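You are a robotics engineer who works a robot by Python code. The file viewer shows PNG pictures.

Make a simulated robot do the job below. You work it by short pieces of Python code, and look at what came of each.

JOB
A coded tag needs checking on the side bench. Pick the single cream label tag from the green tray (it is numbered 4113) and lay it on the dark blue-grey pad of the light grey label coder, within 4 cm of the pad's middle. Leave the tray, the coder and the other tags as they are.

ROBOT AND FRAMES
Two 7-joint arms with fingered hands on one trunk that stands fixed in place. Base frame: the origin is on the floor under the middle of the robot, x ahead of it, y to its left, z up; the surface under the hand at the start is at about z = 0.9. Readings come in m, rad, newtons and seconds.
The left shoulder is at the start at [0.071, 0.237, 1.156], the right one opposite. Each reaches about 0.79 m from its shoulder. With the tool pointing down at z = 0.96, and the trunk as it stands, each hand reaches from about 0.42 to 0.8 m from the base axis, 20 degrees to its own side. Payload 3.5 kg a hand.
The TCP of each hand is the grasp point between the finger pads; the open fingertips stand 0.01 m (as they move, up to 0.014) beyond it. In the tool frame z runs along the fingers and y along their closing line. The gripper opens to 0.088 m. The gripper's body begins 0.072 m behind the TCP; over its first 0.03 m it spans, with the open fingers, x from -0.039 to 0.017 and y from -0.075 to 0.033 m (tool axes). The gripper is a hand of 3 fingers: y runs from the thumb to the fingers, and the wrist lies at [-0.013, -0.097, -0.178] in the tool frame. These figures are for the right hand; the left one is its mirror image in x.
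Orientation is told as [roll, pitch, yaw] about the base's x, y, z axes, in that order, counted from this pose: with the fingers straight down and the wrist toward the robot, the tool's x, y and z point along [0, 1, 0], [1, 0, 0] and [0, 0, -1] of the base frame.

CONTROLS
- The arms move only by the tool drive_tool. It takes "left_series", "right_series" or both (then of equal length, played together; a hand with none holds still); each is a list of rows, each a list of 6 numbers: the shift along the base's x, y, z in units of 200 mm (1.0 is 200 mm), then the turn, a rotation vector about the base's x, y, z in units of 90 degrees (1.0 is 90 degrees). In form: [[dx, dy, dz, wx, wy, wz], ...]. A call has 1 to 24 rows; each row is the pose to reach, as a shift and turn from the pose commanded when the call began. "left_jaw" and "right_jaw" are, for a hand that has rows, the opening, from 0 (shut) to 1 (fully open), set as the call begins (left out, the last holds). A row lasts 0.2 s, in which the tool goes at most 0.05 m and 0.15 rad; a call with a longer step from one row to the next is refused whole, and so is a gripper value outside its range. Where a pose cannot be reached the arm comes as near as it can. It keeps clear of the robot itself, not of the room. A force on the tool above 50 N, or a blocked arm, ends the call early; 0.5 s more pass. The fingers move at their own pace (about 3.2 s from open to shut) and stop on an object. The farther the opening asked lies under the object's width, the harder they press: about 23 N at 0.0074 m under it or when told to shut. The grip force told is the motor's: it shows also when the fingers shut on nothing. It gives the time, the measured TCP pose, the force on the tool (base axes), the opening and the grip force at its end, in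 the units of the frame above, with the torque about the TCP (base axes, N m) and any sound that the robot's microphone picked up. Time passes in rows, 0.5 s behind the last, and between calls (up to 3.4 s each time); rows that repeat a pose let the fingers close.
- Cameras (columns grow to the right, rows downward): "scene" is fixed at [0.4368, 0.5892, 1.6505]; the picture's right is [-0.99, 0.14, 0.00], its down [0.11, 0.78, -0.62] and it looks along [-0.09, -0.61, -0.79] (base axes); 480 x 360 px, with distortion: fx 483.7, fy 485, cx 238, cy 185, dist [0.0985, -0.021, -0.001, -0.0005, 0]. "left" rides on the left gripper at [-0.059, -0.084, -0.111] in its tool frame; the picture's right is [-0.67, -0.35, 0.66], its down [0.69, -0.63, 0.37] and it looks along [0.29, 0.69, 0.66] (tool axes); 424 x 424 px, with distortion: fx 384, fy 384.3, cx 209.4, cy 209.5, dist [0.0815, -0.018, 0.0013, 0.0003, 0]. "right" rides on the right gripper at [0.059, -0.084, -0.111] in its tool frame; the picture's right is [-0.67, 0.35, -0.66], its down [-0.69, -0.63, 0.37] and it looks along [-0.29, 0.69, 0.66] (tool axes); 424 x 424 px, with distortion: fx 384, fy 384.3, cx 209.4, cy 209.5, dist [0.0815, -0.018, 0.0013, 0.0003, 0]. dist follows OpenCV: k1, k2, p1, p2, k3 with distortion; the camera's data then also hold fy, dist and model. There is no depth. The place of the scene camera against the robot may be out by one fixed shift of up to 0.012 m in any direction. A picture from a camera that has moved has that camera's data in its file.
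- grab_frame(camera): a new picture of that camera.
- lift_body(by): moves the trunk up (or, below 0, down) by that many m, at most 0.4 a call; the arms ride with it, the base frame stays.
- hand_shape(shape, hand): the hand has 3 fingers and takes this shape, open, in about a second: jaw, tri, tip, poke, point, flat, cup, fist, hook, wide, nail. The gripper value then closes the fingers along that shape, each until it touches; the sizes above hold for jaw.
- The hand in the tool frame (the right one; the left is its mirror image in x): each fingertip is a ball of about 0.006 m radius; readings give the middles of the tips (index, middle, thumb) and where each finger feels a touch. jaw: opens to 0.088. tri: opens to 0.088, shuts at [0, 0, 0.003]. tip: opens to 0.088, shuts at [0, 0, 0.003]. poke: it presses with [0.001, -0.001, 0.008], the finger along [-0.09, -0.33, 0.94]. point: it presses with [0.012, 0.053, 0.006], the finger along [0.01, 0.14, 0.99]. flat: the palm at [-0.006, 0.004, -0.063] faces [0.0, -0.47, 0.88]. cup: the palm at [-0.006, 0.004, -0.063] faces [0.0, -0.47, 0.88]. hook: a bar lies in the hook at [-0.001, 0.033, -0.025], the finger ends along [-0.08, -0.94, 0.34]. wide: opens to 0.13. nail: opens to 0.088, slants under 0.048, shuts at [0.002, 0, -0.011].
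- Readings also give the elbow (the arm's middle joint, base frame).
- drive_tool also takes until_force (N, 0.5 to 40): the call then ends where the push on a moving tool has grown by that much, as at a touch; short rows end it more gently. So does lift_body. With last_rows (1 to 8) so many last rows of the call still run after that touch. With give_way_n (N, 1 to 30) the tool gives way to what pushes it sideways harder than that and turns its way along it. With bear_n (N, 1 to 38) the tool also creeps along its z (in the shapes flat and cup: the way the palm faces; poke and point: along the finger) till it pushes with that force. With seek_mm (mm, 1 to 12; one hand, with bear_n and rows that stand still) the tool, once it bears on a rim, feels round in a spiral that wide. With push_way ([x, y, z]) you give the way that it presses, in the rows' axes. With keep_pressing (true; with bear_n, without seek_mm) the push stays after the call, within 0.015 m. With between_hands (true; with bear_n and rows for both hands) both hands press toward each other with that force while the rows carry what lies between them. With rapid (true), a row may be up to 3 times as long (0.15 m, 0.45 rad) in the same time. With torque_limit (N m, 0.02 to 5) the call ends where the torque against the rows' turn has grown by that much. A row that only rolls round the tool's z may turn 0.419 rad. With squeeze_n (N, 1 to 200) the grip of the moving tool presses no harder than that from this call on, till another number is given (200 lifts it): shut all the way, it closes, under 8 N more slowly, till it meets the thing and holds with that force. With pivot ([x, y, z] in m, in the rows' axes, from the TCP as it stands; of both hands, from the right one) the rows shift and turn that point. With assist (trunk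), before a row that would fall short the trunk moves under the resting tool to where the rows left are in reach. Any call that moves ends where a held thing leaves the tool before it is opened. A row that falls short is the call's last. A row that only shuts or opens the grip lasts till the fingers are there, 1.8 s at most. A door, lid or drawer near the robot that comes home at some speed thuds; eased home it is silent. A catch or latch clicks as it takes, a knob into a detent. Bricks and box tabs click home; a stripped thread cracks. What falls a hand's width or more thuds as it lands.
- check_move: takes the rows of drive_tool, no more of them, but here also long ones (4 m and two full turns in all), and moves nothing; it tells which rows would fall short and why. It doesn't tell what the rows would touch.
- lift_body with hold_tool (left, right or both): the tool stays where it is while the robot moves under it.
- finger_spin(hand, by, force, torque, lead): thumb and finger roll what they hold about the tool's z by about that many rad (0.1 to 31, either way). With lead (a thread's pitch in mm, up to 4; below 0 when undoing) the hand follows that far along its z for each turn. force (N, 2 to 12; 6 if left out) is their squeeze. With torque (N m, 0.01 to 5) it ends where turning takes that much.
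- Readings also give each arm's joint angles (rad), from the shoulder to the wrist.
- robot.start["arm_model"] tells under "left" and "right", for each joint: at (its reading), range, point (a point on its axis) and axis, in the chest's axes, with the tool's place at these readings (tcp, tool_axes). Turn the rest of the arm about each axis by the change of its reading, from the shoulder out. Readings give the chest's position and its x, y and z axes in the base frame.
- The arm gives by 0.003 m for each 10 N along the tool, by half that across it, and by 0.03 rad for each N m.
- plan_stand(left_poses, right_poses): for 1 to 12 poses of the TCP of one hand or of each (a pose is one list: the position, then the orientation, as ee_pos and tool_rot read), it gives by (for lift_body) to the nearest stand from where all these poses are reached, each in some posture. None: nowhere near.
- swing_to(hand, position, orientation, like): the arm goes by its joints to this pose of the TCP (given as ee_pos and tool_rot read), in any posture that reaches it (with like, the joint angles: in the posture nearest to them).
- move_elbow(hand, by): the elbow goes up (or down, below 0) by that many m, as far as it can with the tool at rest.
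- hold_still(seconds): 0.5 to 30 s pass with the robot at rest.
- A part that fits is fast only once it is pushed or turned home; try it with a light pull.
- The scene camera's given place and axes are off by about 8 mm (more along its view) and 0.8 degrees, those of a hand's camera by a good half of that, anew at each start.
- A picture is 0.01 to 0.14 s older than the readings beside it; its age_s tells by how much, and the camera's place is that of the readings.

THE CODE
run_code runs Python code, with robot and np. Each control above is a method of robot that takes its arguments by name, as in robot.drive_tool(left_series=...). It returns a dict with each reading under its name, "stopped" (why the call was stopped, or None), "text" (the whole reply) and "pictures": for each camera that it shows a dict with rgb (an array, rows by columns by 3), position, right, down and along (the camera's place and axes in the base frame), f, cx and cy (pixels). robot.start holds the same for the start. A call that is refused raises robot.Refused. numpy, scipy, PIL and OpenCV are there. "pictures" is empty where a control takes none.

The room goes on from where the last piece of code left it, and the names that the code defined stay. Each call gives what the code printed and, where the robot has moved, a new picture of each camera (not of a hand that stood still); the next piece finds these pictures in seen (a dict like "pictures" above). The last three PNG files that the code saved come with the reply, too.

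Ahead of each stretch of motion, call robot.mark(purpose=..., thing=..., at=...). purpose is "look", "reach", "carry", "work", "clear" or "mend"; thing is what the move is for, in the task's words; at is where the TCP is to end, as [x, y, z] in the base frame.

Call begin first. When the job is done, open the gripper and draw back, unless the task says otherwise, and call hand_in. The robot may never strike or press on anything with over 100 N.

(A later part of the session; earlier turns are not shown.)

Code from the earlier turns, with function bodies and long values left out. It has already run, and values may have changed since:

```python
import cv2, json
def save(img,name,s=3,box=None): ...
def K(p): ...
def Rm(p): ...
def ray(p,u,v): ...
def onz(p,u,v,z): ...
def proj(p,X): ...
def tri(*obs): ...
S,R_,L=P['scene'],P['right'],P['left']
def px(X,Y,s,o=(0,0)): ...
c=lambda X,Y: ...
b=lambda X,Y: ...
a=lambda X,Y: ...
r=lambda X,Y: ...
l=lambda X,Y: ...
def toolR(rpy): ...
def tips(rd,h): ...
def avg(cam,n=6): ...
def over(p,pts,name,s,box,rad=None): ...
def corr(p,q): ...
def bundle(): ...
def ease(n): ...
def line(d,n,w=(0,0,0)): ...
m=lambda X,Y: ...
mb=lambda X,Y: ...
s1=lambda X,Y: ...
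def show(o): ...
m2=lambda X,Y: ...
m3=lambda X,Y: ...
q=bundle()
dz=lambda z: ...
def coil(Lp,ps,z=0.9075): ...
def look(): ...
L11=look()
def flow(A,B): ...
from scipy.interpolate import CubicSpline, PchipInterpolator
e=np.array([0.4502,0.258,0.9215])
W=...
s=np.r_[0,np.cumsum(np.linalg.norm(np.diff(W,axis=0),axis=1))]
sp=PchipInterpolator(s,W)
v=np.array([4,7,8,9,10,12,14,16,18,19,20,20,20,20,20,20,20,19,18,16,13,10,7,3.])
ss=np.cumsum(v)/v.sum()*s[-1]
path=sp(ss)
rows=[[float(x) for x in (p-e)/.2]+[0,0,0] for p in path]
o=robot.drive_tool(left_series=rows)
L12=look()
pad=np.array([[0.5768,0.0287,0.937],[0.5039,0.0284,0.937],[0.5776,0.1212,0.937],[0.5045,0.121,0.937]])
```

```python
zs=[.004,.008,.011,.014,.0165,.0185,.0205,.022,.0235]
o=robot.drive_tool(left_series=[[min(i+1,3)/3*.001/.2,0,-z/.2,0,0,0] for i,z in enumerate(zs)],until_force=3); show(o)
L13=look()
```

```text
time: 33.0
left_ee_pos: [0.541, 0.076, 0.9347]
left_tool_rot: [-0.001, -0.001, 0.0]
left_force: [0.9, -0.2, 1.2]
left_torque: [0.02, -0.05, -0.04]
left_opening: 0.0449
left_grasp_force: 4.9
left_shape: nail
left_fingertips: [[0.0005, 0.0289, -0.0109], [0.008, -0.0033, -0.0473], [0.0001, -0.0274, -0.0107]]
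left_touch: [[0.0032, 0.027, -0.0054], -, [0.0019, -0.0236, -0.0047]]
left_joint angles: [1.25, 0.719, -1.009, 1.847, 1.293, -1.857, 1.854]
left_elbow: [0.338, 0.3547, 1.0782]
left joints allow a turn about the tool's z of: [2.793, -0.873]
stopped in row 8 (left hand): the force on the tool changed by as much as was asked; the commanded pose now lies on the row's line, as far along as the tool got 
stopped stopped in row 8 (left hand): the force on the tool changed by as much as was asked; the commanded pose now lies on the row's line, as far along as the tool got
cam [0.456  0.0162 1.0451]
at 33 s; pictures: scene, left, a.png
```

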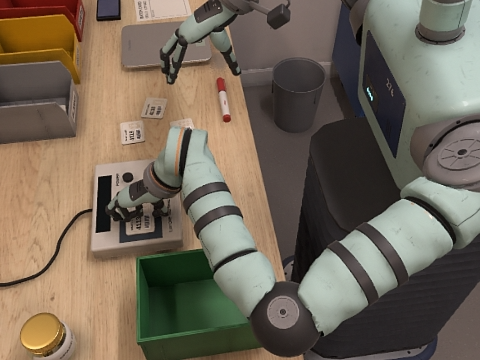

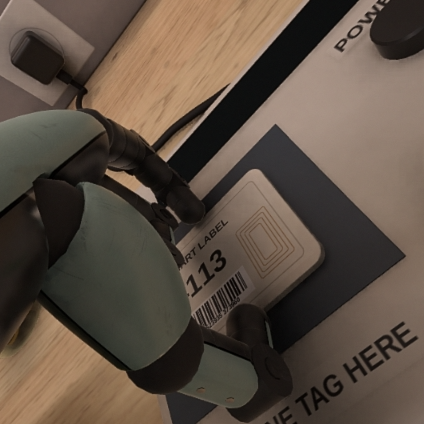

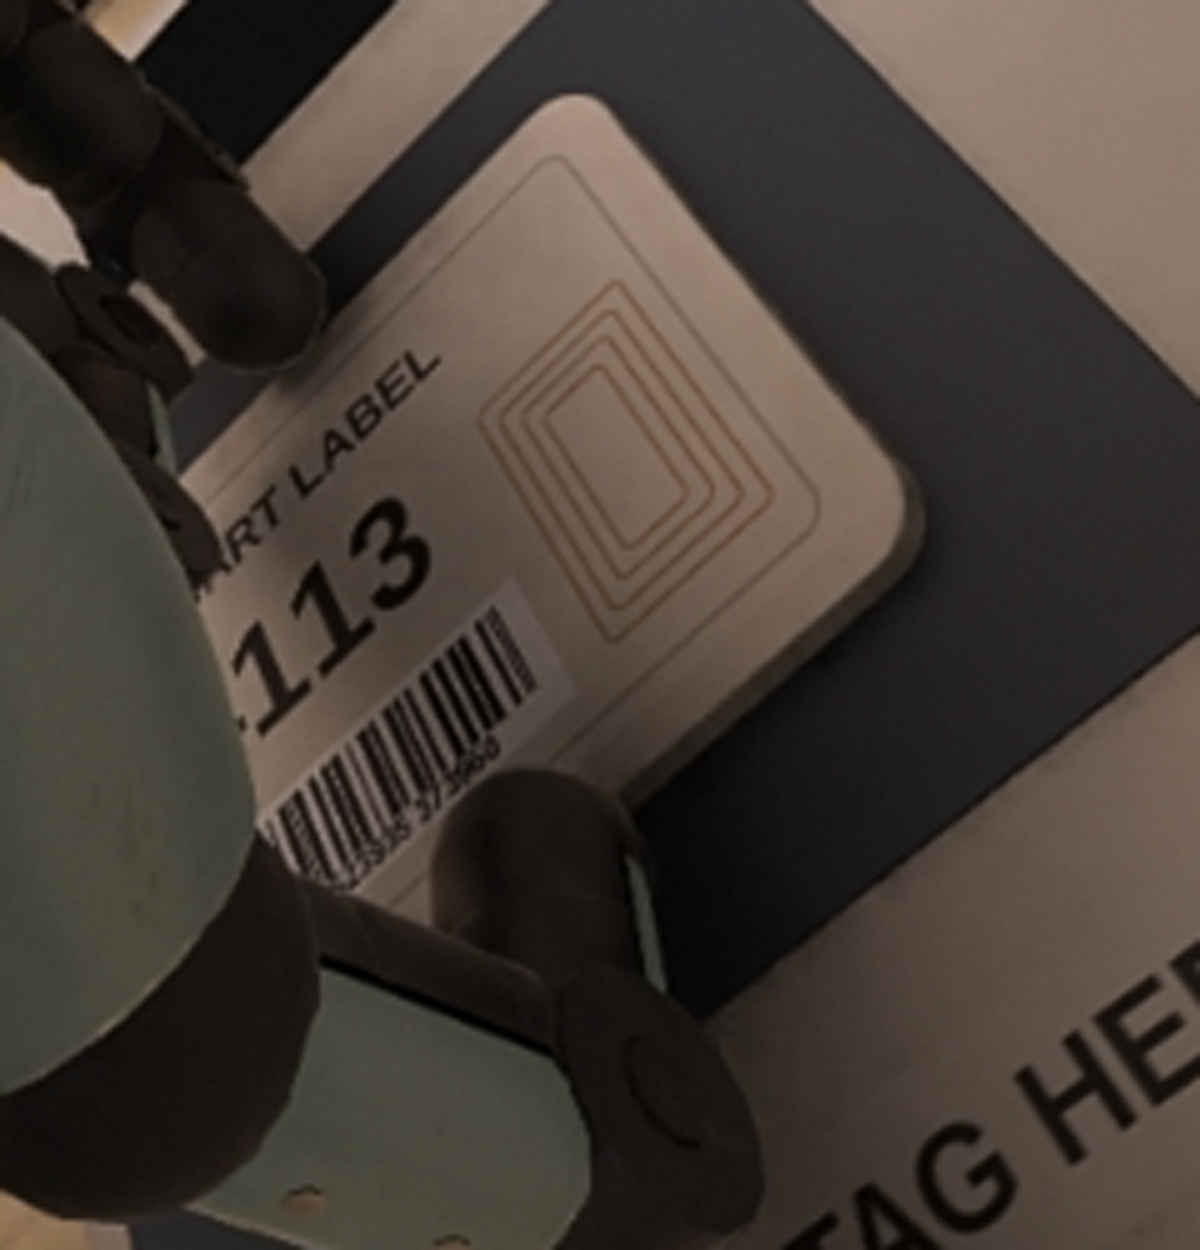

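```python
robot.mark(purpose='clear',thing='cream label tag 4113',at=[0.48,0.26,1.10])
o=robot.drive_tool(left_series=[dz(.001),dz(.003)],left_jaw=0.62); show(o)
if o['left_opening']>0.051 and not o['stopped']:
    e=np.array([0.541,0.076,0.937])
    W=np.array([e,[0.541,0.078,0.965],[0.532,0.11,1.02],[0.51,0.175,1.07],[0.48,0.27,1.10]])
    s=np.r_[0,np.cumsum(np.linalg.norm(np.diff(W,axis=0),axis=1))]; path=PchipInterpolator(s,W)(ease(12)*s[-1])
    o=robot.drive_tool(left_series=[[float(x) for x in (p-e)/.2]+[0,0,0] for p in path],left_jaw=1); show(o)
S2=dict(robot.grab_frame(camera='scene')['pictures']['scene']);S2['name']='scene'
save(S2['rgb'],'a.png',6,(70,80,250,280))
save(np.hstack([S['rgb'][:,:300],S2['rgb'][:,:300]]),'b.png',2.5)
save(robot.grab_frame(camera='right')['pictures']['right']['rgb'],'c.png',2)
```

```text
time: 34.0
left_ee_pos: [0.5419, 0.0757, 0.9368]
left_tool_rot: [-0.001, 0.001, 0.0]
left_force: [0.1, -0.7, 1.1]
left_torque: [-0.01, -0.01, 0.0]
left_opening: 0.0546
left_grasp_force: 0.0
left_shape: nail
left_fingertips: [[0.0003, 0.0324, -0.0074], [0.0076, -0.0029, -0.0424], [-0.0008, -0.0341, -0.0082]]
left_touch: [[-0.0025, 0.0332, -0.0006], -, -]
left_joint angles: [1.255, 0.721, -1.007, 1.847, 1.304, -1.862, 1.855]
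left_elbow: [0.3374, 0.3556, 1.0799]
left joints allow a turn about the tool's z of: [2.793, -0.873] 
stopped None
time: 36.9
left_ee_pos: [0.4812, 0.2684, 1.1006]
left_tool_rot: [-0.002, 0.001, 0.0]
left_force: [0.1, -0.2, -0.3]
left_torque: [-0.04, -0.02, 0.02]
left_opening: 0.0803
left_grasp_force: 0.0
left_shape: nail
left_fingertips: [[-0.0003, 0.0476, 0.0021], [0.007, -0.0026, -0.0399], [0.0001, -0.0503, 0.0012]]
left_joint angles: [1.206, 1.433, -0.59, 2.126, 1.883, -1.829, 1.543]
left_elbow: [0.2187, 0.4974, 1.188]
left joints allow a turn about the tool's z of: [1.745, -1.047] 
stopped None
at 39 s; pictures: scene, left, a.png, b.png, c.png
```

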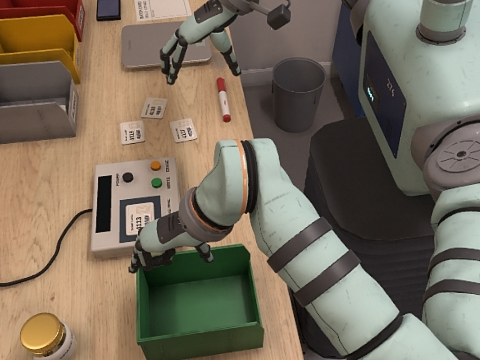

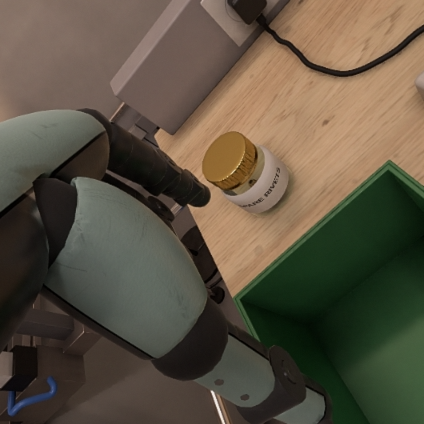

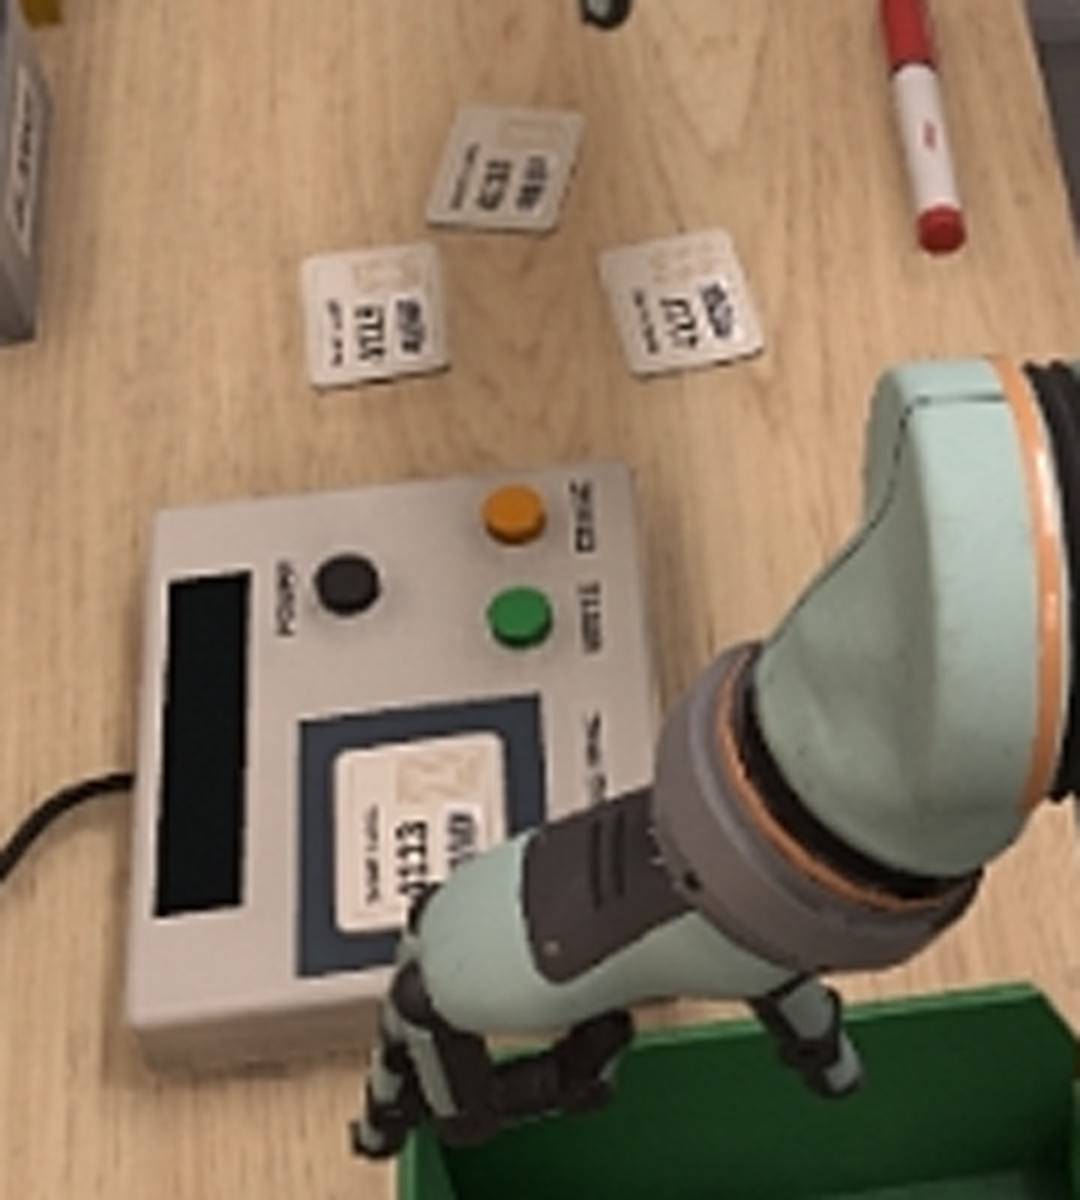

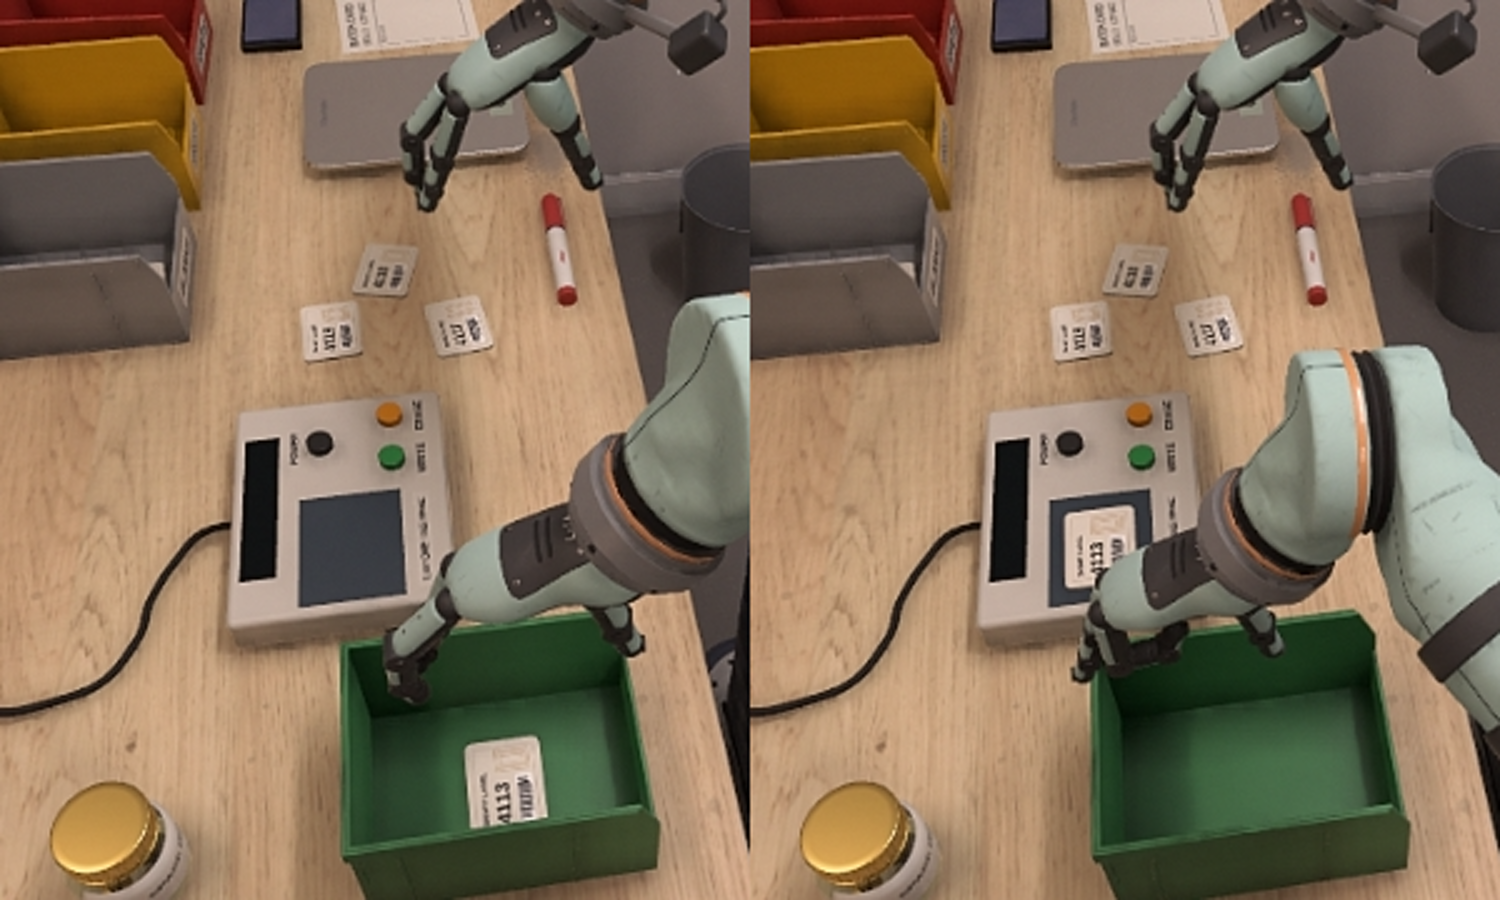

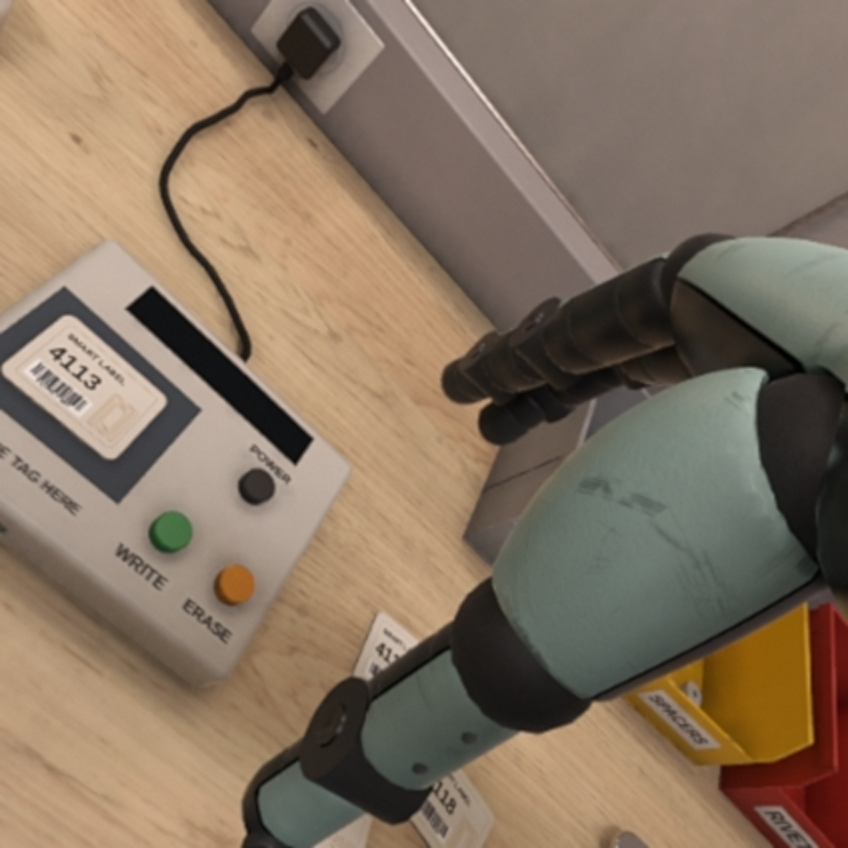

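```python
Sc=corr(S2,q); f=lambda X,Y,z:onz(Sc,*px(X,Y,6,(70,80)),z)
tm=(f(503,730,.941)+f(335,931,.941))/2; pm=(f(540,694,.938)+f(297,977,.938))/2
print(tm,pm,np.linalg.norm((tm-pm)[:2]))
```

```text
[0.5403 0.0768 0.941 ] [0.5401 0.0756 0.938 ] 0.0012250544785701789
at 39 s; pictures: none, as the robot has not moved
```

Request:
hand_in()

```text
Handed in.
```

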